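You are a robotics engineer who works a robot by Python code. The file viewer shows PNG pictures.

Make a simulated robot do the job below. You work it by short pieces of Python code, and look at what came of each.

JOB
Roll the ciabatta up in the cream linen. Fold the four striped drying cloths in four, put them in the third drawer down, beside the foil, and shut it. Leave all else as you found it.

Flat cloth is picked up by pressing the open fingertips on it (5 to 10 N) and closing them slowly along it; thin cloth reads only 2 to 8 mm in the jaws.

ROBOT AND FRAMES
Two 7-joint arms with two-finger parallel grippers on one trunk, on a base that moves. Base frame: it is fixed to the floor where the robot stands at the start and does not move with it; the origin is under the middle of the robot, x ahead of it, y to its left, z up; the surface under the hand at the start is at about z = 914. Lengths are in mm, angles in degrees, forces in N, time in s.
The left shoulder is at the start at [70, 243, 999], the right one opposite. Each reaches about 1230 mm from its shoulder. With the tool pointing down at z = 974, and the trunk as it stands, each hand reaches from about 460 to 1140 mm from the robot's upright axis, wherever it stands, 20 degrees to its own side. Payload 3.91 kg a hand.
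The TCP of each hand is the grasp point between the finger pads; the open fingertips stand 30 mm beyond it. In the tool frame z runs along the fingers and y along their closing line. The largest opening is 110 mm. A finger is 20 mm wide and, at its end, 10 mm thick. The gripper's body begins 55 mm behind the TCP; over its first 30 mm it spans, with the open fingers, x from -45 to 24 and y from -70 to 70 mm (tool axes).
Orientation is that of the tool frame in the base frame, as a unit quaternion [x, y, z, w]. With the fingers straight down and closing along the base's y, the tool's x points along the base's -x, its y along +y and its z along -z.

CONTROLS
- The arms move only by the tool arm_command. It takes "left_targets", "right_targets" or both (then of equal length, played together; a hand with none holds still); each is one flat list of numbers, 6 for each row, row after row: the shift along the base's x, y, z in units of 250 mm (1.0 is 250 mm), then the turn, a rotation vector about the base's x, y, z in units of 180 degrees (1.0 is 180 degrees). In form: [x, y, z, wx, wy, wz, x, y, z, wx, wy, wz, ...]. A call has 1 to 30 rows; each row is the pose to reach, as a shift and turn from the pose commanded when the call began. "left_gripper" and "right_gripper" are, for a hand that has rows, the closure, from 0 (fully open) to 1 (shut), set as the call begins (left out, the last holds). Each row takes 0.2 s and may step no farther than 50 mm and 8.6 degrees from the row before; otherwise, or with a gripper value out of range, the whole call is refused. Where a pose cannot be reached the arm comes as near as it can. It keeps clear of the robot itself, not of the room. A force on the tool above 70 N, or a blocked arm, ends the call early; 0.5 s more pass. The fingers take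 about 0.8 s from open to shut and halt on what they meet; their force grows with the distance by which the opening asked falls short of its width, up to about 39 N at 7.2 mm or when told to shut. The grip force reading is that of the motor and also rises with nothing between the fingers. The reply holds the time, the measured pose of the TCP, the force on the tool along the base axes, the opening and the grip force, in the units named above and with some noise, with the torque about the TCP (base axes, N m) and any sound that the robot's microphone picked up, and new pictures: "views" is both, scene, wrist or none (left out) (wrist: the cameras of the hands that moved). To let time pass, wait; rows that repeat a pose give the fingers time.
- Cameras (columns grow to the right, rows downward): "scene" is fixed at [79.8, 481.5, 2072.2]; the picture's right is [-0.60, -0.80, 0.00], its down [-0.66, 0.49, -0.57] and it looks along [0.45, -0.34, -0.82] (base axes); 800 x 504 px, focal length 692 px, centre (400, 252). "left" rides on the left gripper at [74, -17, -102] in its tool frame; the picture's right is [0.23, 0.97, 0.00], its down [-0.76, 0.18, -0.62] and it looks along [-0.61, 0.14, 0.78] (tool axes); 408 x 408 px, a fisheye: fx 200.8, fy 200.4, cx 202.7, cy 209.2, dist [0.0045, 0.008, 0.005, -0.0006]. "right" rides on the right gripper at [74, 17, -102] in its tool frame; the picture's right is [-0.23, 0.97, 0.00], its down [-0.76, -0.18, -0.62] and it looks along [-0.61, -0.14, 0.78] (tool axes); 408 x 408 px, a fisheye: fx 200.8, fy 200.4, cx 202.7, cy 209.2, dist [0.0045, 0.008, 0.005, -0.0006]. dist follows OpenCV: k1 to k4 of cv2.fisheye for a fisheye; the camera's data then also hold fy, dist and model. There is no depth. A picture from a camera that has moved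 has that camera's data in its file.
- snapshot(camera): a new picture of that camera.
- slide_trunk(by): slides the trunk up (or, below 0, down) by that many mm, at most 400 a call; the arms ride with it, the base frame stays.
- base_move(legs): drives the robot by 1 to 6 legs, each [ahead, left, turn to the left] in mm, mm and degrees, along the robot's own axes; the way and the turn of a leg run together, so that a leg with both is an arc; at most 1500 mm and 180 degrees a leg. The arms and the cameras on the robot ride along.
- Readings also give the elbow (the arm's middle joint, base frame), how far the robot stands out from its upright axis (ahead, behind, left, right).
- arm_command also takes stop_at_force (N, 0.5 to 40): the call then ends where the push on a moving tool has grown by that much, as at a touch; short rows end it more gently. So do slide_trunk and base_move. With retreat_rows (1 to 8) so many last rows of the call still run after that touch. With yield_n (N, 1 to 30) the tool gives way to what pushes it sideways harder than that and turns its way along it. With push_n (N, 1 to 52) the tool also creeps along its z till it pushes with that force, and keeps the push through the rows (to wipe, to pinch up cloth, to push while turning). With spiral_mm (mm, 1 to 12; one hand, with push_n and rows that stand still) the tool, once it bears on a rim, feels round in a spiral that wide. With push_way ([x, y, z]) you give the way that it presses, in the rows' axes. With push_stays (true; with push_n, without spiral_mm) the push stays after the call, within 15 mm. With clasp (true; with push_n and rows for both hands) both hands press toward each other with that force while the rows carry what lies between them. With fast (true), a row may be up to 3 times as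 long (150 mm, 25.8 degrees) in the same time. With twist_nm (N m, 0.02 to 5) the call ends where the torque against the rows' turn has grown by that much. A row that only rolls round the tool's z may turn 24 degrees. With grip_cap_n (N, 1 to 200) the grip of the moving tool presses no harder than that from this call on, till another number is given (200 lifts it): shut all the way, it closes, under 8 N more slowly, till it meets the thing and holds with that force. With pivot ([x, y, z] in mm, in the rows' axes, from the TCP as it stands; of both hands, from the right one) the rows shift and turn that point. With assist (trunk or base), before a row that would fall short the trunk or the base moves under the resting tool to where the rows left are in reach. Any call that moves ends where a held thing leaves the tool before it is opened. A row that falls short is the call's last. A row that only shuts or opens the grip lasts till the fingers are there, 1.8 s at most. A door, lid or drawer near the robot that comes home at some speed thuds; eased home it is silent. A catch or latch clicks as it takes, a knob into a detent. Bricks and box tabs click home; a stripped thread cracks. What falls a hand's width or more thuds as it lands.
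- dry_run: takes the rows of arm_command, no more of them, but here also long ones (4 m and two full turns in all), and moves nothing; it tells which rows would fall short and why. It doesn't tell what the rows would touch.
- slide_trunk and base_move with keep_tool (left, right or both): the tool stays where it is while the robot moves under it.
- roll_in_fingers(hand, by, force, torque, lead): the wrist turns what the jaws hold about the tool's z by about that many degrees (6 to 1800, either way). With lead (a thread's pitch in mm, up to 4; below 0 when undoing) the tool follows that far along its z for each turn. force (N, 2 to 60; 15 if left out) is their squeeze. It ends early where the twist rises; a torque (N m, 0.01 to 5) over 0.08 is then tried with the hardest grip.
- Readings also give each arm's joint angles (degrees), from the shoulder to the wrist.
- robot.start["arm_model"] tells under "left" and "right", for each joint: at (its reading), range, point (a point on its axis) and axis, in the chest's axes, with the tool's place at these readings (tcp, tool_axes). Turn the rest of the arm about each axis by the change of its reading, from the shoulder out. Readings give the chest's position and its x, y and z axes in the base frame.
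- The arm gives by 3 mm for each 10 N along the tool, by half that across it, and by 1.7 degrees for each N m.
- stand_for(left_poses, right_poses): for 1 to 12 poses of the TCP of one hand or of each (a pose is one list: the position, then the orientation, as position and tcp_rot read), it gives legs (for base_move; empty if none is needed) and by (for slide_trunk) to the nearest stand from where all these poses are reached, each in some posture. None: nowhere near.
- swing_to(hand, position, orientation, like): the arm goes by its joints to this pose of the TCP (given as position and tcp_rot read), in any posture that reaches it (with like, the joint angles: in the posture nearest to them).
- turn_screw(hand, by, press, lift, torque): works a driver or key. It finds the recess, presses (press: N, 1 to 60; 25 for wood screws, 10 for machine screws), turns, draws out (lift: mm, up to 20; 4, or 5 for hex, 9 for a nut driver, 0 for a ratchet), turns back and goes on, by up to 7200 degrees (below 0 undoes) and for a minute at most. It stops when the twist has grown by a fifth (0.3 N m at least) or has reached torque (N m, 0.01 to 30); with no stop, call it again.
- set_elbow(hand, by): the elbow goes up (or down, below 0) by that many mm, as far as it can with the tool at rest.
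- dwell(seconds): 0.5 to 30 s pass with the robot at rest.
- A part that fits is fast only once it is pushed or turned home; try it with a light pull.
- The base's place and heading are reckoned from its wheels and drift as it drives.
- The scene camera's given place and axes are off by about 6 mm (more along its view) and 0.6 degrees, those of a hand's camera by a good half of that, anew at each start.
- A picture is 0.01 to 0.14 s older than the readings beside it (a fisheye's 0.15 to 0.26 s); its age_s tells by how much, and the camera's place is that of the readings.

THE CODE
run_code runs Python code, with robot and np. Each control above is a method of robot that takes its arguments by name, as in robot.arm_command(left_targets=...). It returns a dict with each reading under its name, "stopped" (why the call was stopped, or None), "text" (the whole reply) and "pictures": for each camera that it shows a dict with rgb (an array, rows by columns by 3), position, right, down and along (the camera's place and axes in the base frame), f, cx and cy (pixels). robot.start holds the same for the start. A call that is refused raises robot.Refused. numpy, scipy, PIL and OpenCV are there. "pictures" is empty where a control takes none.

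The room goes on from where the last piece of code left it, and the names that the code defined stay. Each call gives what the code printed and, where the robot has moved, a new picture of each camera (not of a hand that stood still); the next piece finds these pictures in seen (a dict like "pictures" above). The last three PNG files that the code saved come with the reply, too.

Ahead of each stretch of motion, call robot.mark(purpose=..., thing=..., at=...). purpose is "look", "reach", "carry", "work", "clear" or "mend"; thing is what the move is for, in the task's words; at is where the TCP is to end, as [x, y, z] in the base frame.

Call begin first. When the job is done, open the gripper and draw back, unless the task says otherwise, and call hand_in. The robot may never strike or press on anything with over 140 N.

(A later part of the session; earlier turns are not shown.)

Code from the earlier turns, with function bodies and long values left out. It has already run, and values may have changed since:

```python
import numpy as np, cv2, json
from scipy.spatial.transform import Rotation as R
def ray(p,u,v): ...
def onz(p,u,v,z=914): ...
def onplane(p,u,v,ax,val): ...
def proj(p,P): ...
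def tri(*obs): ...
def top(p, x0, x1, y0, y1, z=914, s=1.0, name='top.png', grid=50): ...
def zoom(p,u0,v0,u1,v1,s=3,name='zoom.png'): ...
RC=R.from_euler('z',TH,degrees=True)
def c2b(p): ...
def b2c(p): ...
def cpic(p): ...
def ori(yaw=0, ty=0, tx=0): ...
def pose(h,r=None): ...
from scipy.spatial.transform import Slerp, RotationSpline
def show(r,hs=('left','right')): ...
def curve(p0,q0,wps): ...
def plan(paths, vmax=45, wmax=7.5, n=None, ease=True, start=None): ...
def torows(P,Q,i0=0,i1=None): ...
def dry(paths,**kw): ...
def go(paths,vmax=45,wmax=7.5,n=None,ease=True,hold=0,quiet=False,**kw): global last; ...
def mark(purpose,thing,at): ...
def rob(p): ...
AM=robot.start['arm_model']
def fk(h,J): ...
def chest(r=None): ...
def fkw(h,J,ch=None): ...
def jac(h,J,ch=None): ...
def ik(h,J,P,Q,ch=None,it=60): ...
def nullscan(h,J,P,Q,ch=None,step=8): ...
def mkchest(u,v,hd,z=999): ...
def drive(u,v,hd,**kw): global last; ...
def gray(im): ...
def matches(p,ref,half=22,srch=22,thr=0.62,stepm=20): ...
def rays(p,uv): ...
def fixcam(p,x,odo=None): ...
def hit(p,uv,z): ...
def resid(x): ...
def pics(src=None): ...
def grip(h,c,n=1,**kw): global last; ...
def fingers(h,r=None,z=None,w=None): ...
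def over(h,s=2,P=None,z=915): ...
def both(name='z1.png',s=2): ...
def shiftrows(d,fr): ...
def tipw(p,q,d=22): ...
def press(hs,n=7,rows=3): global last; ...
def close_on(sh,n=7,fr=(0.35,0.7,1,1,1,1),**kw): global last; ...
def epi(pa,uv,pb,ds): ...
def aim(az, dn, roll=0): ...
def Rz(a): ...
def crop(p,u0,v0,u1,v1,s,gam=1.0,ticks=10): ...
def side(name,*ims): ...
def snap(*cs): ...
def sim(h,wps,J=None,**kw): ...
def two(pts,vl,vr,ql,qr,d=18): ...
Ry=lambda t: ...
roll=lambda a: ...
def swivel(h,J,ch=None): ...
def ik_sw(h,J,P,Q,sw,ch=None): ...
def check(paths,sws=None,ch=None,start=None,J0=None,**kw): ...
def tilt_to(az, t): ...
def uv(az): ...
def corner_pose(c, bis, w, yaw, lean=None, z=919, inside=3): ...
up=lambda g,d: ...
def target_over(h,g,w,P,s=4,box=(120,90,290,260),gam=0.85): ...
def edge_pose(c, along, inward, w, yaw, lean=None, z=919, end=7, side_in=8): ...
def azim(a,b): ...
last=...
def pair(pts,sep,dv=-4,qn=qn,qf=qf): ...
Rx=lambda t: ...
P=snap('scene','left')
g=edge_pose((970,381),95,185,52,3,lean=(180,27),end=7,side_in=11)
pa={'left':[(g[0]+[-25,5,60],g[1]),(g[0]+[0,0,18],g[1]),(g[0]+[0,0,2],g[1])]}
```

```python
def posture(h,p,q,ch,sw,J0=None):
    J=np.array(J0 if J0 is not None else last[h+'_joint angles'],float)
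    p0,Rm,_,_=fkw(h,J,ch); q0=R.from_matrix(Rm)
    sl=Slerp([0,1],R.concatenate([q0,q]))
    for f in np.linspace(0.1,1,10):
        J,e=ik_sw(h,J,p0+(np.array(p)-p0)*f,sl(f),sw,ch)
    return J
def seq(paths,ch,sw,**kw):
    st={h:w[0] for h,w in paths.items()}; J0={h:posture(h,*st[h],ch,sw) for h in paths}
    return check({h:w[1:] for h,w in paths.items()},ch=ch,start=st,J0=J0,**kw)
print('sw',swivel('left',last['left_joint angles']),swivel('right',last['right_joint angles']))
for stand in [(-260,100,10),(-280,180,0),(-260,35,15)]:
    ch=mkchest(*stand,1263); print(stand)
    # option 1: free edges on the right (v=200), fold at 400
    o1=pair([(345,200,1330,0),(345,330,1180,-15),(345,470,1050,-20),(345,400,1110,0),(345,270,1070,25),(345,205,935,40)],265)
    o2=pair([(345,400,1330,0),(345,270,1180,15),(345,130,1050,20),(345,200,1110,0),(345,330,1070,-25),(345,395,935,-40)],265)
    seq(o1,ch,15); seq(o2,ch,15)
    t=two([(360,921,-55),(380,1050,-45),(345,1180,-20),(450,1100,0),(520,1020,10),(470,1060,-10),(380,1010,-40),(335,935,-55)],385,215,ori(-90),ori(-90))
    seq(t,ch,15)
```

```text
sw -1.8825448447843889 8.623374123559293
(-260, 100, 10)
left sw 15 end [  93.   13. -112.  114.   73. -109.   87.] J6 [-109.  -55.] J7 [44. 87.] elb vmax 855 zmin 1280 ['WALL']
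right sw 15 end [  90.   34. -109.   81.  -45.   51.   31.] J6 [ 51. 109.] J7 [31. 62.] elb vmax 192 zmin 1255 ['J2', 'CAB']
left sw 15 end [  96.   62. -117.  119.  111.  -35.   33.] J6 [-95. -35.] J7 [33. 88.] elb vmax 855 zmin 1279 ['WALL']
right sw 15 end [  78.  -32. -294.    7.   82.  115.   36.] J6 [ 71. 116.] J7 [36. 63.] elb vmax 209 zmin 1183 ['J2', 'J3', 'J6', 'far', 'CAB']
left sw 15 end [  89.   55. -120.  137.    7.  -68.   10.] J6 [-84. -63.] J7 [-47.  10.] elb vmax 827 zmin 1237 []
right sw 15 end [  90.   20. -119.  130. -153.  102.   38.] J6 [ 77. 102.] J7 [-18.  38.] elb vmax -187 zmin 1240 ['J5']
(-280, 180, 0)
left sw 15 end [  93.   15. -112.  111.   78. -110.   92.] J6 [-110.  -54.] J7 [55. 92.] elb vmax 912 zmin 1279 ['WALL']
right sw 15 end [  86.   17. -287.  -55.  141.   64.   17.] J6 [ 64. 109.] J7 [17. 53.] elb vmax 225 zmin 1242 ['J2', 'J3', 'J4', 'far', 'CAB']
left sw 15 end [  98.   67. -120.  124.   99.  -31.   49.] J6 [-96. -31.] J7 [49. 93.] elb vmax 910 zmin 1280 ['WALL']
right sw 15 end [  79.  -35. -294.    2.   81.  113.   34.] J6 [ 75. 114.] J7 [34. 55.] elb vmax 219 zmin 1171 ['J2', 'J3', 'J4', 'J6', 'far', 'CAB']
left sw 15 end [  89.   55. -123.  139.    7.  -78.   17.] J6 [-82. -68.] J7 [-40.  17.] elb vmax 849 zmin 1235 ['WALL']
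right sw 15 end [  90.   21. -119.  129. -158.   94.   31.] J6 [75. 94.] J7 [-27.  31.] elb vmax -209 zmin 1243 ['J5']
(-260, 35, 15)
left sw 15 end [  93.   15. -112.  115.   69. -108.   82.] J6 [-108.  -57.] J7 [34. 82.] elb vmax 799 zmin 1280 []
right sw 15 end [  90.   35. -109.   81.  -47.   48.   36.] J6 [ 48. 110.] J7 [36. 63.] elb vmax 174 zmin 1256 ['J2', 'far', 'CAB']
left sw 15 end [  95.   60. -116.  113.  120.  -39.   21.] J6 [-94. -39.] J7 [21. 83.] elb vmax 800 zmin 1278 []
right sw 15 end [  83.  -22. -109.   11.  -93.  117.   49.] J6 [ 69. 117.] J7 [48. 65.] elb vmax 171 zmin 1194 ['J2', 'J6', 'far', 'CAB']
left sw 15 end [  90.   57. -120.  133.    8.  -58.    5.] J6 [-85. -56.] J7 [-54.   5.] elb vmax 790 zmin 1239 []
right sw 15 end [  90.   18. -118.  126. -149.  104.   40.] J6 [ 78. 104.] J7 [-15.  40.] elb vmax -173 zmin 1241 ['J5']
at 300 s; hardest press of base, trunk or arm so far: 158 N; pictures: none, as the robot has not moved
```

```python
P=snap('scene','right')
for px in [(52,250),(35,272),(70,232),(28,285),(20,215)]:
    print(px,onz(P['right'],*px,z=0).round())
top(P['right'],-1300,400,-1300,900,z=0,s=0.6,name='a.png',grid=200)
print(last['stands out'],last['trunk travel left (down, up)'])
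for stand in [(-330,130,0),(-330,130,8)]:
    ch=mkchest(*stand,1263); print(stand)
    pts=[(340,1290,-15),(450,1180,0),(600,1060,15),(520,1100,-10),(400,1060,-40),(340,935,-55)]
    for yl,yr in((-90,-90),(90,-270)):
        seq(two(pts,470,200,ori(yl),ori(yr)),ch,15)
    # second fold, near hand right / far hand left
    vs=[(470,921,0),(450,990,30),(400,1040,60),(330,1060,90),(260,1040,120),(210,990,150),(195,940,180)]
    for r0 in (90,-90):
      for h in('right','left'):
        near={h:[tipw([358,v,z],aim(0,25,r0+a),30) for v,z,a in vs]}
        print('near',r0,end=' '); seq(near,ch,15)
    for yw in(-90,90):
        far={'left':[tipw([510,v,z],ori(yw,0,-40+a*80/180),30) for v,z,a in vs]}
        print('far',yw,end=' '); seq(far,ch,15)
```

```text
(52, 250) [-1606. -1164.     0.]
(35, 272) [-2558. -1592.     0.]
(70, 232) [-1068.  -949.     0.]
(28, 285) [-3375. -2003.     0.]
(20, 215) [-1664.  -589.     0.]
[1150.0, 270.0, 500.0, 770.0] [-711.0, 229.0]
(-330, 130, 0)
left sw 15 end [  90.   71. -120.  132.    8.  -58.    5.] J6 [-94. -57.] J7 [-63.   5.] elb vmax 873 zmin 1249 ['WALL']
right sw 15 end [  90.   18. -116.  122. -156.   90.   27.] J6 [75. 93.] J7 [-44.  27.] elb vmax -131 zmin 1250 ['J5']
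left sw 15 end [  90.   71. -120.  132.    8.  -58.  185.] J6 [-94. -57.] J7 [117. 185.] elb vmax 873 zmin 1249 ['J7', 'WALL']
right sw 15 end [  90.   18. -116.  122. -156.   90.  207.] J6 [75. 93.] J7 [136. 207.] elb vmax -131 zmin 1250 ['J5', 'J7']
near 90 right sw 15 end [  88.   18. -118.  122. -167.   95.  388.] J6 [95. 99.] J7 [209. 388.] elb vmax 24 zmin 1217 ['J5', 'J7']
near 90 left sw 15 end [  88.   35. -119.  130.    5.  -89.   24.] J6 [-89. -60.] J7 [ 24. 192.] elb vmax 874 zmin 1217 ['J7', 'WALL']
near -90 right sw 15 end [  88.   18. -118.  122. -167.   95.  208.] J6 [95. 99.] J7 [ 29. 208.] elb vmax 24 zmin 1217 ['J5', 'J7']
near -90 left sw 15 end [  88.   34. -120.  130.    5.  -89. -156.] J6 [-89. -60.] J7 [-156.   13.] elb vmax 873 zmin 1220 ['WALL']
far -90 left sw 15 end [  90.   14. -108.   79.   77. -109.  -26.] J6 [-109.  -58.] J7 [-82. -26.] elb vmax 797 zmin 1252 []
far 90 left sw 15 end [  90.   14. -108.   79.   77. -109.  154.] J6 [-109.  -58.] J7 [ 98. 154.] elb vmax 797 zmin 1252 []
(-330, 130, 8)
left sw 15 end [  90.   60. -118.  129.   10.  -57.    5.] J6 [-95. -56.] J7 [-67.   5.] elb vmax 868 zmin 1249 ['WALL']
right sw 15 end [  90.   27. -117.  126. -157.   93.   29.] J6 [76. 93.] J7 [-40.  29.] elb vmax -160 zmin 1252 ['J5']
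left sw 15 end [  90.   60. -118.  129.   10.  -57.  185.] J6 [-95. -56.] J7 [113. 185.] elb vmax 868 zmin 1249 ['J7', 'WALL']
right sw 15 end [  90.   27. -117.  126. -157.   93.  209.] J6 [76. 93.] J7 [140. 209.] elb vmax -160 zmin 1252 ['J5', 'J7']
near 90 right sw 15 end [  88.   27. -119.  126. -168.   98.  390.] J6 [ 98. 102.] J7 [211. 390.] elb vmax 34 zmin 1219 ['J5', 'J7']
near 90 left sw 15 end [  88.   26. -119.  126.    6.  -86.   23.] J6 [-86. -59.] J7 [ 23. 193.] elb vmax 868 zmin 1222 ['J7', 'WALL']
near -90 right sw 15 end [  88.   27. -119.  126. -168.   98.  210.] J6 [ 98. 102.] J7 [ 31. 210.] elb vmax 34 zmin 1219 ['J5', 'J7']
near -90 left sw 15 end [  88.   26. -119.  126.    6.  -86. -157.] J6 [-86. -59.] J7 [-157.   13.] elb vmax 868 zmin 1222 ['J7', 'WALL']
far -90 left sw 15 end [  89.    3. -108.   72.   76. -108.  -30.] J6 [-108.  -60.] J7 [-83. -30.] elb vmax 782 zmin 1247 []
far 90 left sw 15 end [  89.    3. -108.   72.   76. -108.  150.] J6 [-108.  -60.] J7 [ 97. 150.] elb vmax 782 zmin 1247 []
at 300 s; hardest press of base, trunk or arm so far: 158 N; pictures: a.png
```

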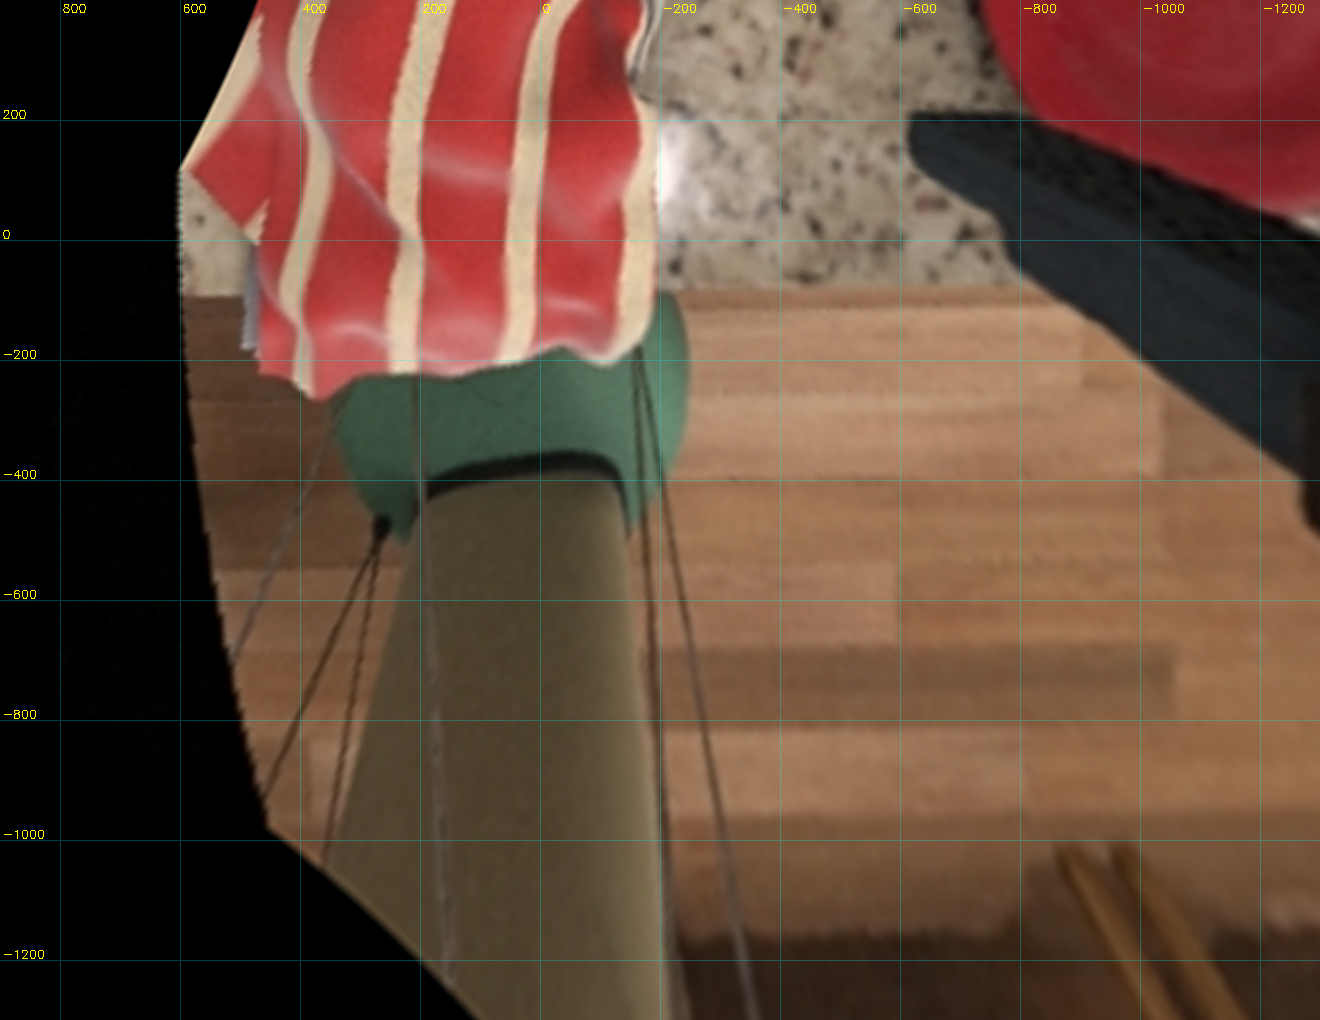

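```python
JRm=np.array([90,20,-116,110,60,-80,-20.]); JLm=np.array([90,50,-116,110,60,-80,-20.])
def seq(paths,ch,sw,J00=None,**kw):
    st={h:w[0] for h,w in paths.items()}; J0={h:posture(h,*st[h],ch,sw,(J00 or {}).get(h,JRm if h=='right' else JLm)) for h in paths}
    for h in J0: J0[h][6]=(J0[h][6]+180)%360-180
    return check({h:w[1:] for h,w in paths.items()},ch=ch,start=st,J0=J0,**kw)
for stand in [(-330,50,8),(-300,50,15)]:
  for sw in (5,25):
    ch=mkchest(*stand,1263); print(stand)
    pts=[(340,1290,-15),(450,1180,0),(600,1060,15),(520,1100,-10),(400,1060,-40),(340,935,-55)]
    seq(two(pts,470,200,ori(-90),ori(-270)),ch,sw)
    vs=[(470,921,0),(450,990,30),(400,1040,60),(330,1060,90),(260,1040,120),(210,990,150),(195,940,180)]
    for az in(0,20):
        near={'right':[tipw([358,v,z],aim(az,25,-90+a),30) for v,z,a in vs]}
        print('near',az,end=' '); seq(near,ch,sw)
    far={'left':[tipw([510,v,z],ori(-90,0,-40+a*80/180),30) for v,z,a in vs]}
    print('far',end=' '); seq(far,ch,sw)
```

```text
(-330, 50, 8)
left sw 5 end [ 67.  70. -91. 126.  15. -50. -13.] J6 [-101.  -50.] J7 [-72. -13.] elb vmax 820 zmin 1180 []
right sw 5 end [  82.   21. -108.  119.   22.  -98.   23.] J6 [-98. -85.] J7 [-38.  23.] elb vmax -170 zmin 1183 []
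near 0 right sw 5 end [  80.   21. -109.  120.   11. -102.   22.] J6 [-106.  -99.] J7 [-158.   22.] elb vmax 4 zmin 1159 ['J7']
near 20 right sw 5 end [  79.   29. -109.  124.    3.  -81.   12.] J6 [-87. -81.] J7 [-166.   12.] elb vmax -62 zmin 1159 ['J7']
far left sw 5 end [  84.   12.  -99.   78.   65. -113.  -34.] J6 [-113.  -69.] J7 [-84. -34.] elb vmax 725 zmin 1196 ['J6']
(-330, 50, 8)
left sw 25 end [ 106.   63. -138.  126.    7.  -47.   11.] J6 [-92. -43.] J7 [-75.  11.] elb vmax 801 zmin 1317 []
right sw 25 end [  97.   14. -123.  119.   32.  -90.   38.] J6 [-90. -70.] J7 [-41.  38.] elb vmax -154 zmin 1315 []
near 0 right sw 25 end [  96.   13. -125.  120.   23.  -97.   40.] J6 [-97. -92.] J7 [-145.   40.] elb vmax 50 zmin 1265 []
near 20 right sw 25 end [  96.   21. -126.  124.    8.  -80.   30.] J6 [-80. -78.] J7 [-151.   30.] elb vmax -10 zmin 1274 []
far left sw 25 end [  96.    8. -117.   78.   82. -100.  -30.] J6 [-100.  -61.] J7 [-94. -30.] elb vmax 707 zmin 1287 []
(-300, 50, 15)
left sw 5 end [ 73.  63. -98. 126.  15. -50. -12.] J6 [-101.  -50.] J7 [-72. -12.] elb vmax 821 zmin 1181 []
right sw 5 end [  81.   27. -109.  126.   22. -103.   27.] J6 [-103.  -86.] J7 [-30.  27.] elb vmax -214 zmin 1182 []
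near 0 right sw 5 end [  80.   27. -110.  126.   11. -108.   26.] J6 [-112. -104.] J7 [-154.   26.] elb vmax 21 zmin 1159 ['J6']
near 20 right sw 5 end [  78.   36. -110.  130.    1.  -88.   14.] J6 [-93. -88.] J7 [-163.   14.] elb vmax -44 zmin 1160 ['J7']
far left sw 5 end [  84.    5. -100.   77.   65. -113.  -34.] J6 [-113.  -69.] J7 [-84. -34.] elb vmax 727 zmin 1196 ['J6']
(-300, 50, 15)
left sw 25 end [ 103.   56. -134.  126.    7.  -47.   11.] J6 [-92. -43.] J7 [-75.  11.] elb vmax 804 zmin 1314 []
right sw 25 end [  98.   19. -125.  126.   33.  -95.   44.] J6 [-95. -70.] J7 [-35.  44.] elb vmax -176 zmin 1319 []
near 0 right sw 25 end [  96.   19. -127.  126.   24. -103.   44.] J6 [-103.  -97.] J7 [-141.   44.] elb vmax 71 zmin 1272 []
near 20 right sw 25 end [  96.   27. -129.  130.    7.  -87.   33.] J6 [-87. -84.] J7 [-148.   33.] elb vmax 13 zmin 1279 []
far left sw 25 end [  95.    1. -116.   77.   82. -100.  -30.] J6 [-100.  -61.] J7 [-94. -30.] elb vmax 709 zmin 1287 []
at 300 s; hardest press of base, trunk or arm so far: 158 N; pictures: none, as the robot has not moved
```

```python
qh=Rz(10)*ori(0,-50)
pa={'left':[([925,440,1060],ori(3,-30)),([820,480,1270],Rz(5)*ori(0,-40)),([680,450,1440],qh)]}
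if check(pa,sws=(0,15)):
    mark('carry','orange striped cloth',[680,450,1440])
    go(pa,vmax=42)
    mark('carry','orange striped cloth',[490,465,1440])
    drive(-330,50,8)
```

```text
left sw 0 end [116.  52. -92. 101.  70. -74.  54.] J6 [-74. -57.] J7 [24. 54.] elb vmax 729 zmin 1181 []
left sw 15 end [ 133.   49. -115.  101.   78.  -62.   58.] J6 [-62. -53.] J7 [24. 58.] elb vmax 708 zmin 1181 []
left [ 678.7  451.4 1438.2] z [ 0.75  0.13 -0.65] y [-0.17  0.99  0.  ] F [ 0.3 -0.3  0.1] w 1.9 g 39.3 elb [ 175.  734. 1384.] J [108.  52. -80. 102.  67. -80.  52.]
t 304.3 stopped None base [-141.   35.] 8.4 chest z 1264.9
   left joints allow a turn about the tool's z of: [230.0, -160.0] | hardest press of base, trunk or arm so far: 158 N | stops so far: 1
left [ 486.1  462.1 1438.8] z [ 0.75  0.13 -0.64] y [-0.16  0.99  0.  ] F [ 0.4 -0.3  0.2] w 1.9 g 38.7 elb [ -15.  747. 1383.] J [108.  52. -80. 102.  66. -80.  52.]
right [ 307.2  -98.4 1110. ] z [ 0.  0. -1.] y [ 1. -0.  0.] F [ 0.5 -0.3 -0.1] w 31.1 g 0.1 elb [ 138. -572. 1356.] J [ 108.   58. -106.  127.  -83.   83.  -14.]
t 306.8 stopped None base [-326.   48.] 8.4 chest z 1265.0
   hardest press of base, trunk or arm so far: 158 N | stops so far: 1
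at 307 s; hardest press of base, trunk or arm so far: 158 N; pictures: scene, right, left
```

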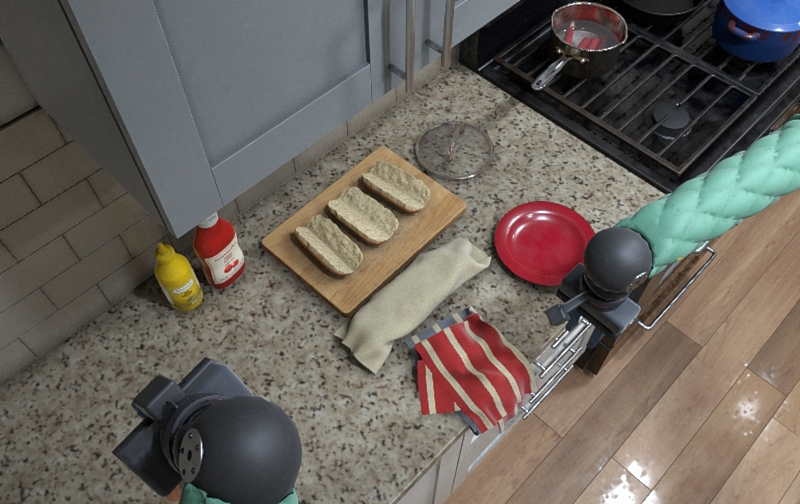

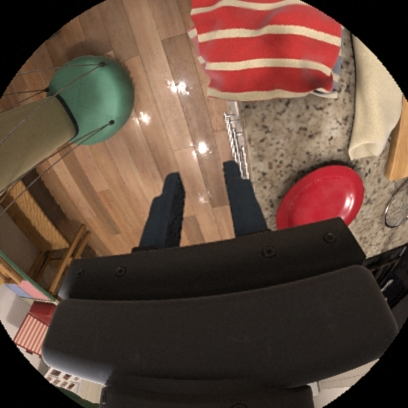

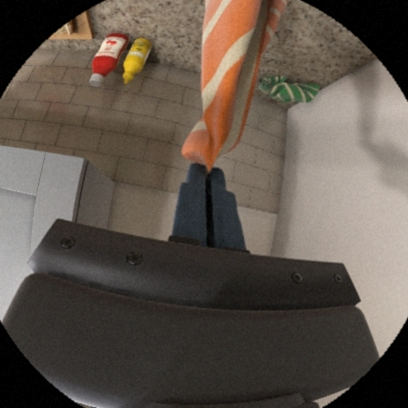

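```python
qh=Rz(20)*ori(0,0,-55)
pa={'left':[([480,300,1460],qh)]}
check(pa,sws=(0,15))
ch=chest()
for az in (30,50,70):
  for sw in (10,25):
    q=aim(az,10,180); p=np.array([450,270,1190.])-q.apply([0,0,190])
    J=posture('right',p,q,ch,sw,JRm); J[6]=(J[6]+180)%360-180
    print(az,sw,p.round(),J.round(),fkw('right',J)[2][[3,5]].round().tolist())
```

```text
left sw 0 end [114.  45. -92.  88. 138. -59.  52.] J6 [-79. -59.] J7 [51. 55.] elb vmax 744 zmin 1381 []
left sw 15 end [ 127.   43. -113.   88.  154.  -53.   41.] J6 [-79. -53.] J7 [41. 55.] elb vmax 744 zmin 1381 ['J5']
30 10 [ 288.  176. 1223.] [ 100.   35. -101.  138.   10.  -80.   98.] [[268.0, -389.0, 1342.0], [126.0, 83.0, 1256.0]]
30 25 [ 288.  176. 1223.] [ 115.   30. -116.  138.   11.  -77.  113.] [[248.0, -358.0, 1459.0], [126.0, 83.0, 1256.0]]
50 10 [ 330.  127. 1223.] [ 103.   49. -105.  135.    6.  -42.   94.] [[198.0, -510.0, 1341.0], [209.0, -17.0, 1256.0]]
50 25 [ 330.  127. 1223.] [ 120.   43. -125.  135.   -6.  -42.  115.] [[187.0, -474.0, 1457.0], [209.0, -17.0, 1256.0]]
70 10 [ 386.   94. 1223.] [ 104.   55. -107.  124.    9.   -6.   85.] [[164.0, -550.0, 1336.0], [322.0, -82.0, 1256.0]]
70 25 [ 386.   94. 1223.] [ 122.   49. -130.  124.  -63.  -14.  164.] [[160.0, -515.0, 1446.0], [322.0, -82.0, 1256.0]]
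at 307 s; hardest press of base, trunk or arm so far: 158 N; pictures: none, as the robot has not moved
```

```python
qh=Rz(15)*ori(0,0,-50)
mark('carry','orange striped cloth',[490,300,1460])
go({'left':[([490,300,1460],qh)]},vmax=35)
def swing(h,p,q,like):
    global last
    last=robot.swing_to(hand=h,position=[float(x) for x in c2b(np.array(p,float))],orientation=[float(x) for x in (RC*q).as_quat()],like=[float(x) for x in like]); show(last,[h])
q=aim(40,12,180); p=np.array([460,270,1190.])-q.apply([0,0,200])
J=posture('right',p,q,chest(),15,JRm); J[6]=(J[6]+180)%360-180; print(p,J.round())
# joint-space way, checked first
J0=np.array(last['right_joint angles'])
for f in np.linspace(0,1,9):
    pp,Rm,pts,_=fkw('right',J0+(J-J0)*f); print(round(f,2),pp.round(),pts[3].round(),pts[5].round())
```

```text
left [ 492.4  300.2 1458.3] z [ 0.2  -0.73 -0.65] y [-0.17  0.62 -0.76] F [ 1.6 -0.9  1.4] w 1.7 g 38.3 elb [  82.  680. 1335.] J [ 97.  40. -64.  85. 120. -78.  59.]
t 311.2 stopped None base [-326.   48.] 8.4 chest z 1264.8
   left joints allow a turn about the tool's z of: [230.0, -120.0] | hardest press of base, trunk or arm so far: 158 N | stops so far: 1
[ 310.13909318  144.25176836 1231.58233816] [ 109.   42. -109.  138.   11.  -59.  100.]
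0.0 [ 301. -101. 1115.] [ 140. -573. 1356.] [ 299. -101. 1305.]
0.12 [ 263.  -19. 1123.] [ 152. -560. 1361.] [ 285.  -81. 1301.]
0.25 [ 230.   53. 1151.] [ 164. -547. 1365.] [ 270.  -62. 1297.]
0.38 [ 213.  110. 1191.] [ 176. -533. 1370.] [ 254.  -44. 1293.]
0.5 [ 214.  151. 1230.] [ 187. -519. 1374.] [ 238.  -28. 1289.]
0.62 [ 233.  175. 1258.] [ 197. -504. 1379.] [ 221.  -13. 1285.]
0.75 [ 262.  181. 1267.] [ 207. -489. 1383.] [ 204.    1. 1280.]
0.88 [ 290.  171. 1257.] [ 217. -473. 1387.] [ 186.   14. 1276.]
1.0 [ 310.  144. 1232.] [ 225. -458. 1391.] [ 168.   25. 1271.]
at 312 s; hardest press of base, trunk or arm so far: 158 N; pictures: scene, left
```

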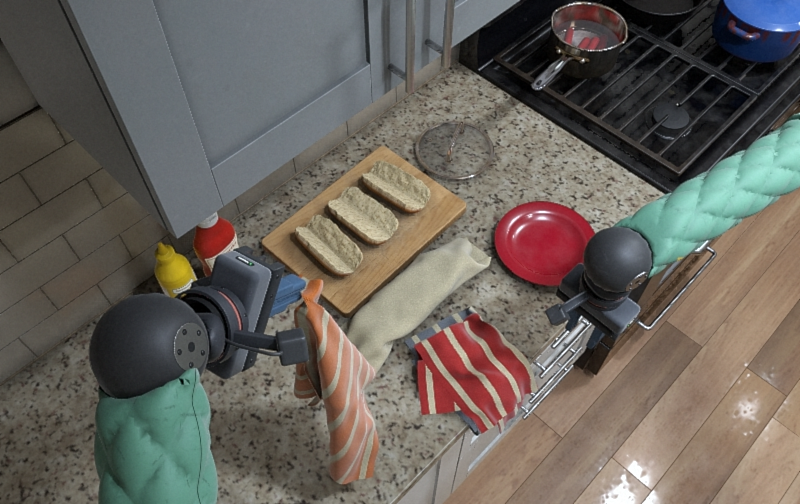

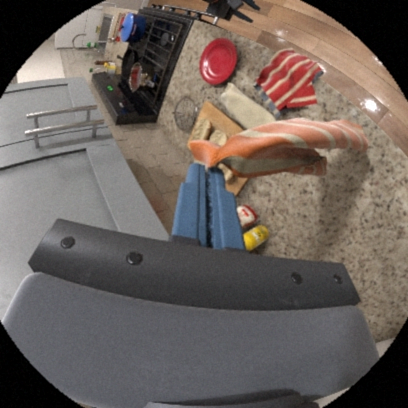

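```python
mark('reach','orange striped cloth',p)
swing('right',p,q,J)
P=snap('scene','left','right')
side('a.png',crop(P['scene'],270,260,420,504,4),crop(P['right'],100,0,320,260,4))
side('b.png',crop(P['left'],170,80,400,220,6))
```

```text
right [ 310.6  143.9 1232.2] z [ 0.75  0.63 -0.21] y [-0.64  0.76  0.  ] F [-0.  -0.3  0.1] w 31.1 g 0.1 elb [ 220. -464. 1384.] J [ 108.   43. -107.  139.   12.  -60.   98.]
t 317.5 stopped None base [-326.   48.] 8.4 chest z 1265.3
   hardest press of base, trunk or arm so far: 158 N | stops so far: 1
at 318 s; hardest press of base, trunk or arm so far: 158 N; pictures: scene, right, a.png, b.png
```

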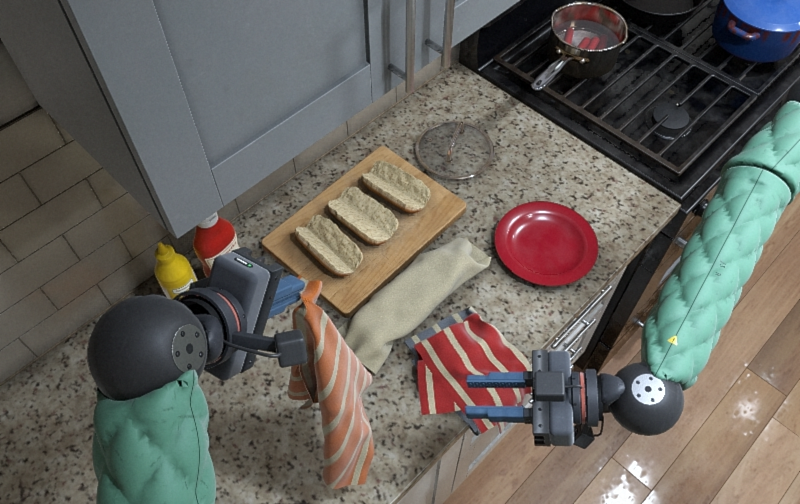

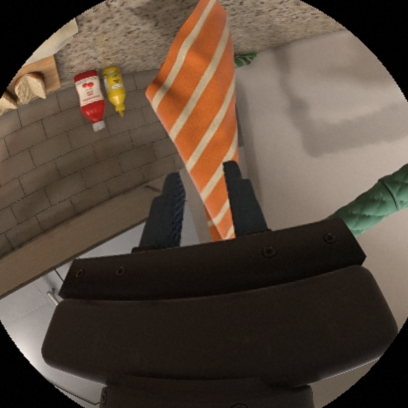

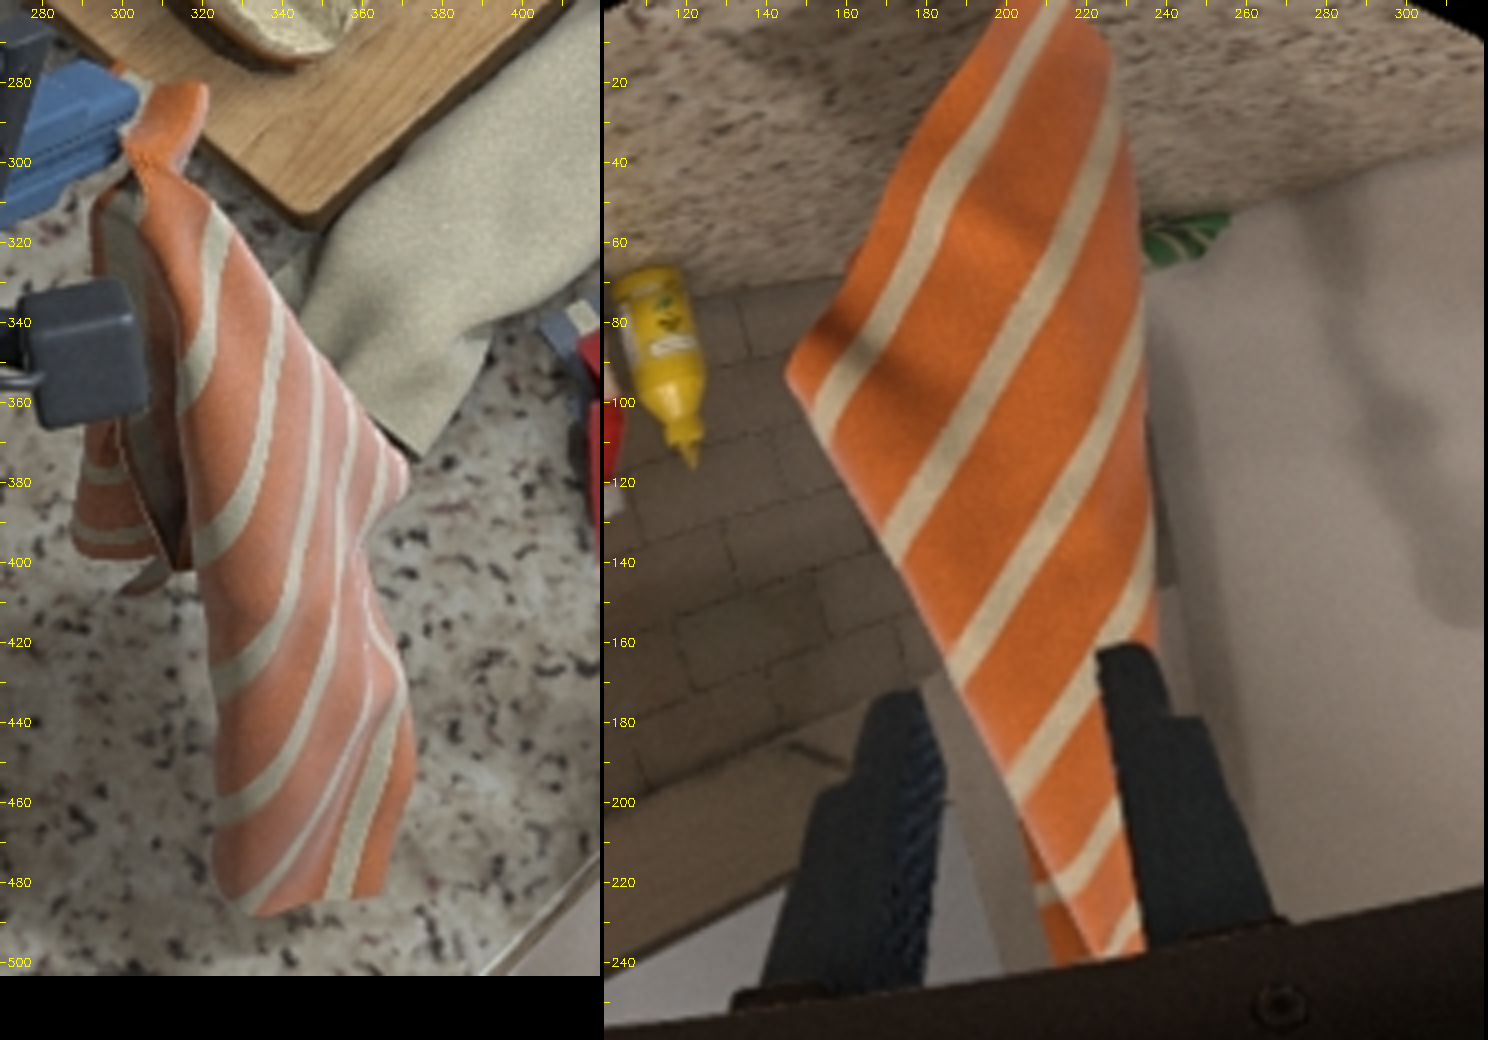

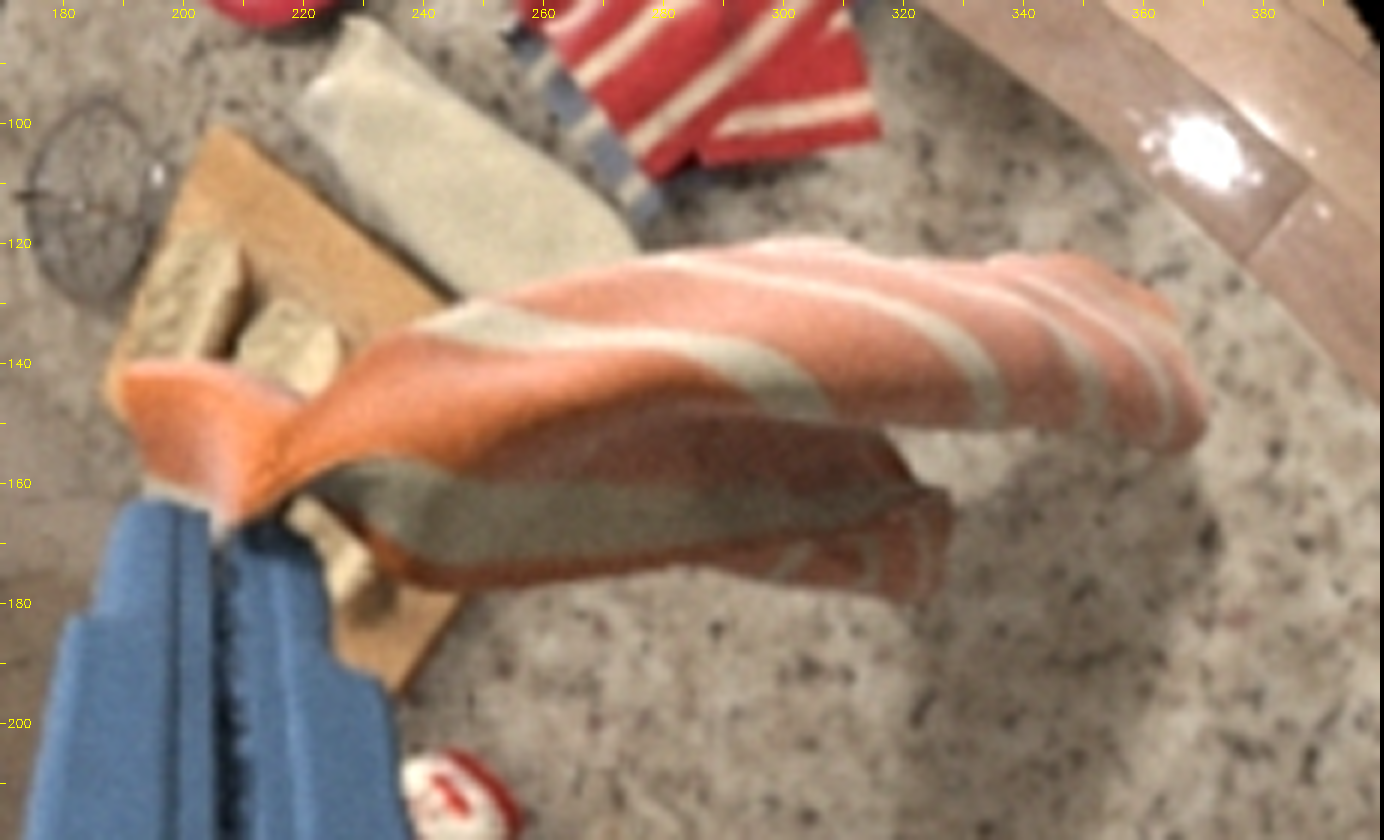

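```python
P2=snap('scene','right')
side('a.png',crop(P['scene'],320,330,400,450,7),crop(P2['scene'],320,330,400,450,7))
side('b.png',crop(P['right'],130,0,250,150,6),crop(P2['right'],130,0,250,150,6))
B=tri((P['scene'],372,376),(P['right'],145.5,93)); print(B)
print('top',pose('left')[0]+pose('left')[1].apply([0,0,30]))
for px in [(153,108),(172,140),(188,170),(160,68),(172,43),(181,25),(197,3),(218,5),(226,15),(234,80),(237,140)]:
    o,d=ray(P['right'],*px); print(px,[(np.round(o+d*t).tolist(),np.round(proj(P['scene'],o+d*t)).tolist()) for t in (240,280,320)])
```

```text
(array([ 477.8,  201.4, 1125.2]), [0.9, 0.9])
top [ 497.76980065  279.40595085 1438.77631149]
(153, 108) [([426.0, 182.0, 1156.0], [406.0, 381.0]), ([462.0, 198.0, 1152.0], [380.0, 373.0]), ([498.0, 215.0, 1147.0], [355.0, 366.0])]
(172, 140) [([422.0, 192.0, 1199.0], [403.0, 376.0]), ([457.0, 211.0, 1201.0], [376.0, 367.0]), ([493.0, 229.0, 1204.0], [348.0, 358.0])]
(188, 170) [([413.0, 197.0, 1238.0], [406.0, 371.0]), ([446.0, 216.0, 1247.0], [377.0, 360.0]), ([480.0, 236.0, 1256.0], [349.0, 350.0])]
(160, 68) [([410.0, 194.0, 1114.0], [408.0, 406.0]), ([444.0, 213.0, 1102.0], [383.0, 402.0]), ([477.0, 232.0, 1091.0], [358.0, 399.0])]
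(172, 43) [([393.0, 206.0, 1090.0], [410.0, 425.0]), ([424.0, 227.0, 1075.0], [385.0, 425.0]), ([454.0, 248.0, 1060.0], [362.0, 424.0])]
(181, 25) [([379.0, 213.0, 1074.0], [413.0, 439.0]), ([407.0, 235.0, 1057.0], [389.0, 440.0]), ([435.0, 257.0, 1039.0], [366.0, 441.0])]
(197, 3) [([358.0, 223.0, 1057.0], [418.0, 458.0]), ([382.0, 247.0, 1037.0], [395.0, 462.0]), ([407.0, 271.0, 1016.0], [373.0, 465.0])]
(218, 5) [([346.0, 239.0, 1064.0], [416.0, 470.0]), ([369.0, 266.0, 1044.0], [393.0, 475.0]), ([391.0, 292.0, 1024.0], [370.0, 481.0])]
(226, 15) [([346.0, 247.0, 1075.0], [413.0, 471.0]), ([369.0, 275.0, 1057.0], [388.0, 477.0]), ([392.0, 302.0, 1039.0], [364.0, 483.0])]
(234, 80) [([368.0, 258.0, 1146.0], [397.0, 449.0]), ([395.0, 287.0, 1140.0], [368.0, 452.0]), ([421.0, 317.0, 1134.0], [339.0, 455.0])]
(237, 140) [([377.0, 250.0, 1216.0], [396.0, 423.0]), ([404.0, 279.0, 1221.0], [365.0, 421.0]), ([432.0, 307.0, 1227.0], [334.0, 420.0])]
at 318 s; hardest press of base, trunk or arm so far: 158 N; pictures: a.png, b.png
```

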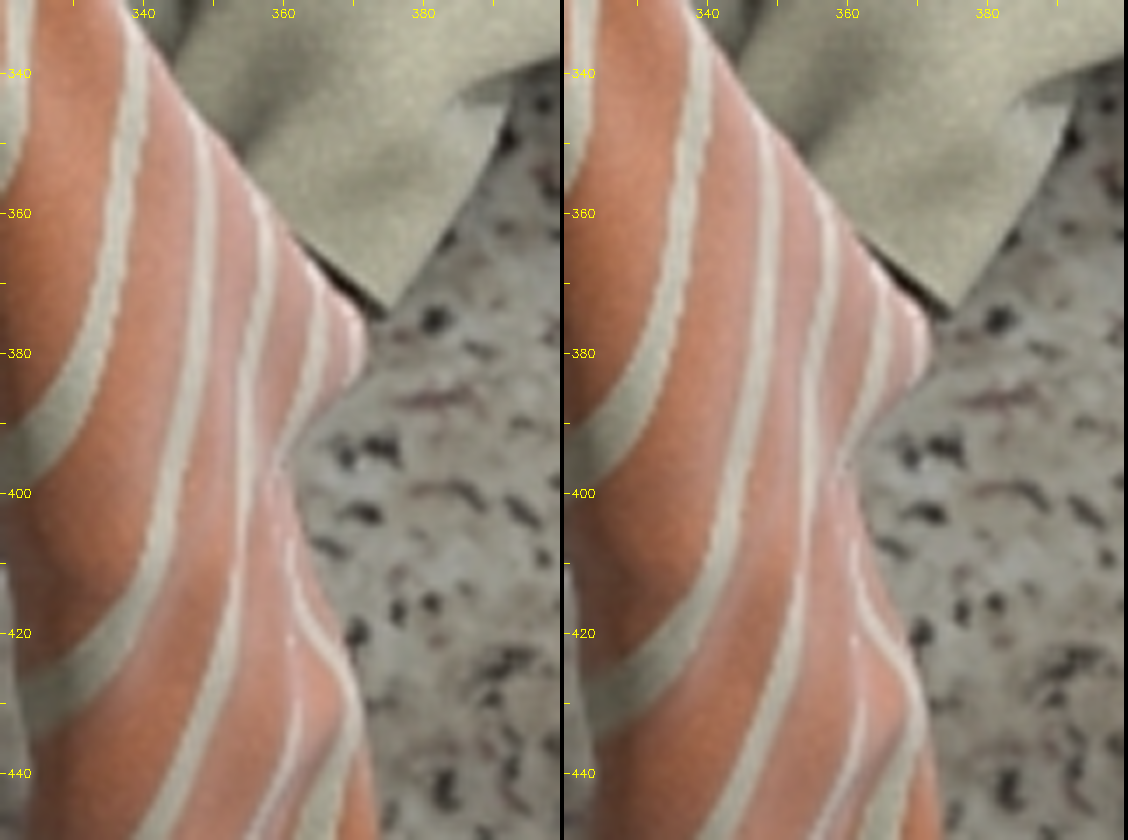

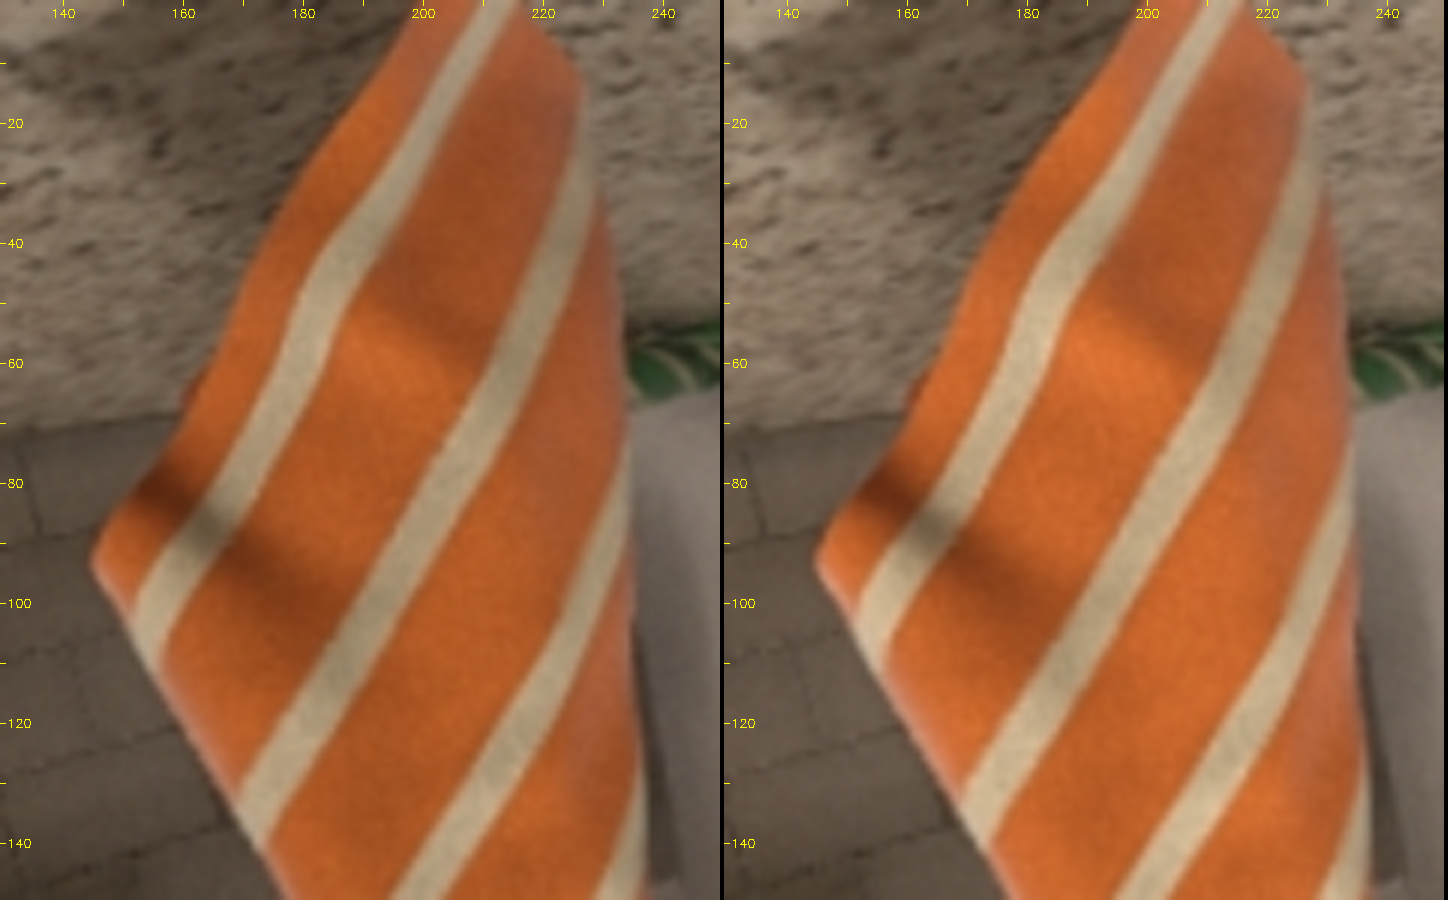

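```python
Bc=np.array([478,201,1125.])
def airgrip(B,q,depth=22,off=7):
    return (B+q.apply([-off,0,depth-30]),q)
for az,dn in((95,35),(95,42),(85,40)):
    q=aim(az,dn,180); g=airgrip(Bc,q)
    pa={'right':[([370,90,1215],aim(55,40,180)),up(g,75),g]}
    print(az,dn); check(pa,sws=(0,8,15))
```

```text
95 35
right sw 0 end [ 89.  37. -91.  96. 123. -42. -43.] J6 [-59. -40.] J7 [-45.  98.] elb vmax -405 zmin 1257 []
right sw 8 end [  96.   36. -100.   96.  132.  -37.  -48.] J6 [-59. -33.] J7 [-51.  98.] elb vmax -401 zmin 1305 []
right sw 15 end [ 102.   35. -108.   96.  142.  -34.  -55.] J6 [-59. -27.] J7 [-58.  98.] elb vmax -392 zmin 1348 []
95 42
right sw 0 end [ 90.  35. -91.  96. 116. -48. -37.] J6 [-59. -44.] J7 [-39.  98.] elb vmax -393 zmin 1267 []
right sw 8 end [  97.   35. -100.   96.  124.  -43.  -41.] J6 [-59. -37.] J7 [-43.  98.] elb vmax -389 zmin 1314 []
right sw 15 end [ 103.   34. -108.   96.  133.  -39.  -46.] J6 [-59. -31.] J7 [-49.  98.] elb vmax -381 zmin 1357 []
85 40
right sw 0 end [ 90.  37. -91. 100. 106. -41. -21.] J6 [-59. -41.] J7 [-23.  98.] elb vmax -406 zmin 1264 []
right sw 8 end [  97.   36. -100.  100.  113.  -36.  -24.] J6 [-59. -36.] J7 [-27.  98.] elb vmax -402 zmin 1313 []
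right sw 15 end [ 103.   35. -108.  100.  121.  -31.  -29.] J6 [-59. -30.] J7 [-32.  98.] elb vmax -394 zmin 1358 []
at 318 s; hardest press of base, trunk or arm so far: 158 N; pictures: none, as the robot has not moved
```

```python
q=aim(97,33,180); g=airgrip(Bc,q)
pa={'right':[([380,85,1210],aim(60,38,180)),(up(g,80)[0]+[-8,0,0],aim(90,34,180)),up(g,55)]}
if check(pa,sws=(0,15)):
    mark('reach','orange striped cloth corner',g[0])
    go(pa,vmax=35,right_gripper=1-38/110)
P=snap('scene','right')
side('a.png',crop(P['scene'],320,320,440,440,7),crop(P['right'],130,80,280,220,6))
print(proj(P['right'],Bc),proj(P['scene'],Bc))
```

```text
right sw 0 end [ 90.  41. -90.  97. 130. -45. -50.] J6 [-59. -38.] J7 [-50.  98.] elb vmax -439 zmin 1267 []
right sw 15 end [ 104.   39. -109.   97.  149.  -38.  -63.] J6 [-59. -26.] J7 [-63.  98.] elb vmax -427 zmin 1361 ['J5']
[145.69167115  92.60083334] [372.24820186 375.13187939]
at 318 s; hardest press of base, trunk or arm so far: 158 N; pictures: a.png
```

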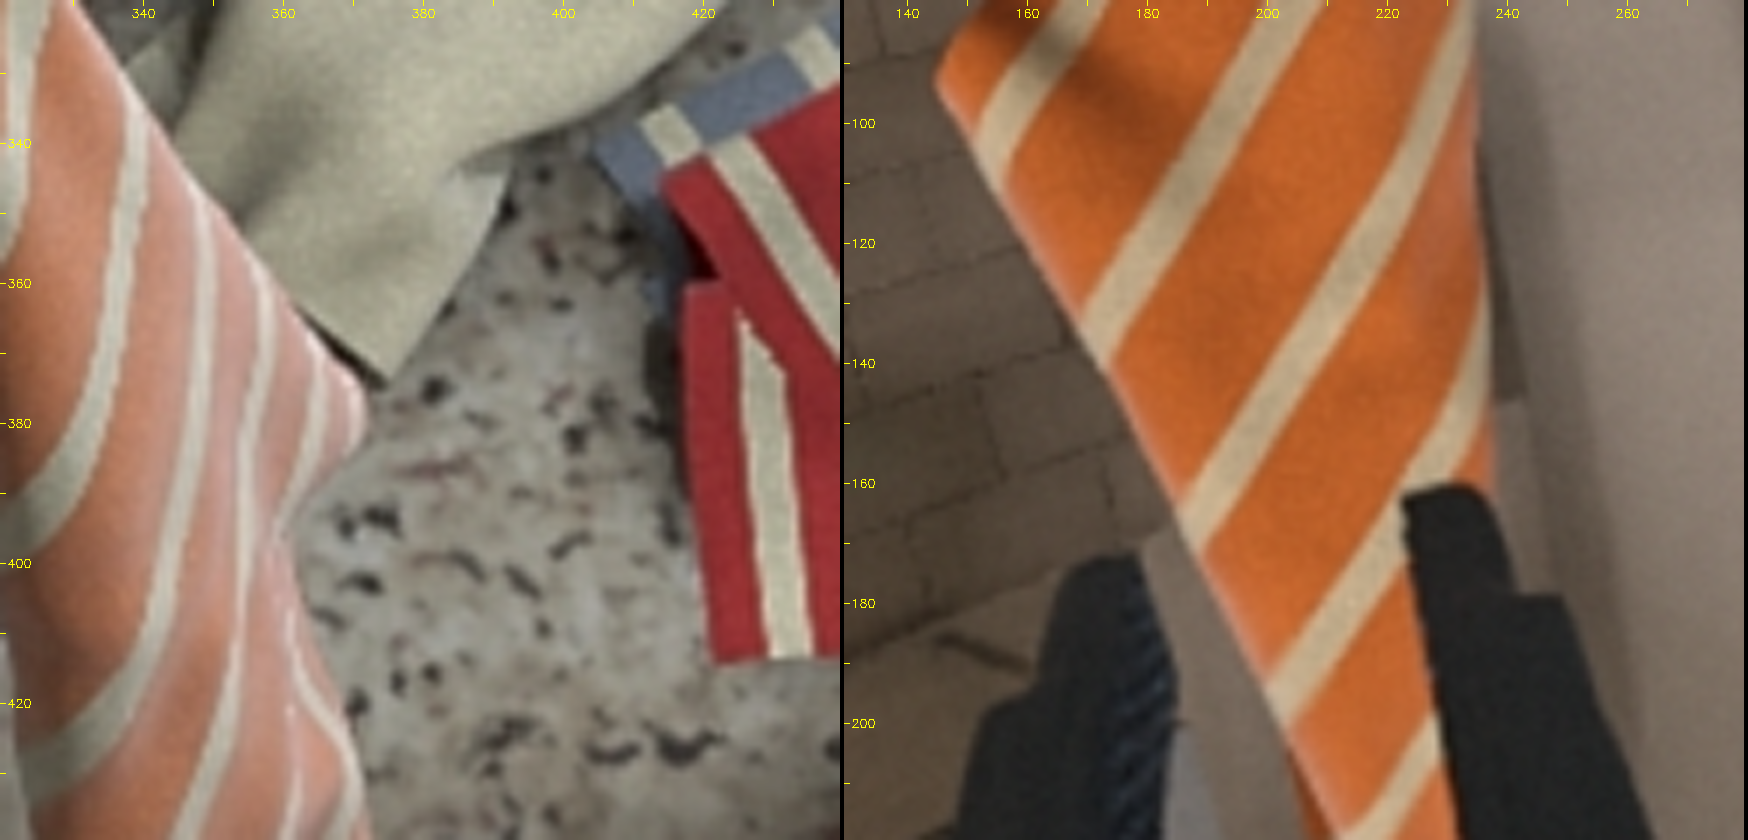

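```python
q=aim(94,36,180); g=airgrip(Bc,q)
pa={'right':[([380,85,1210],aim(60,38,180)),(up(g,80)[0]+[-8,0,0],aim(88,36,180)),up(g,50)]}
if check(pa,sws=(0,15)):
    mark('reach','orange striped cloth corner',g[0])
    go(pa,vmax=35,right_gripper=1-38/110)
P=snap('scene','right')
side('a.png',crop(P['scene'],320,320,440,440,7),crop(P['right'],130,80,280,220,6))
print(proj(P['right'],Bc),proj(P['scene'],Bc))
```

```text
right sw 0 end [ 91.  40. -90.  98. 123. -45. -42.] J6 [-59. -39.] J7 [-42.  98.] elb vmax -436 zmin 1272 []
right sw 15 end [ 105.   38. -109.   98.  142.  -36.  -54.] J6 [-59. -27.] J7 [-54.  98.] elb vmax -424 zmin 1367 []
right [ 479.7  158.8 1164.2] z [-0.06  0.81 -0.58] y [-1.   -0.07  0.  ] F [ 0.4 -0.3  0.3] w 38.1 g 0.0 elb [ 246. -440. 1324.] J [  98.   40. -100.  100.  131.  -39.  -46.]
t 320.4 stopped None base [-326.   48.] 8.4 chest z 1265.8
   right joints allow a turn about the tool's z of: [240.0, -140.0] | hardest press of base, trunk or arm so far: 158 N | stops so far: 1
[200.04807039 155.94934012] [372.24820186 375.13187939]
at 322 s; hardest press of base, trunk or arm so far: 158 N; pictures: scene, right, a.png
```

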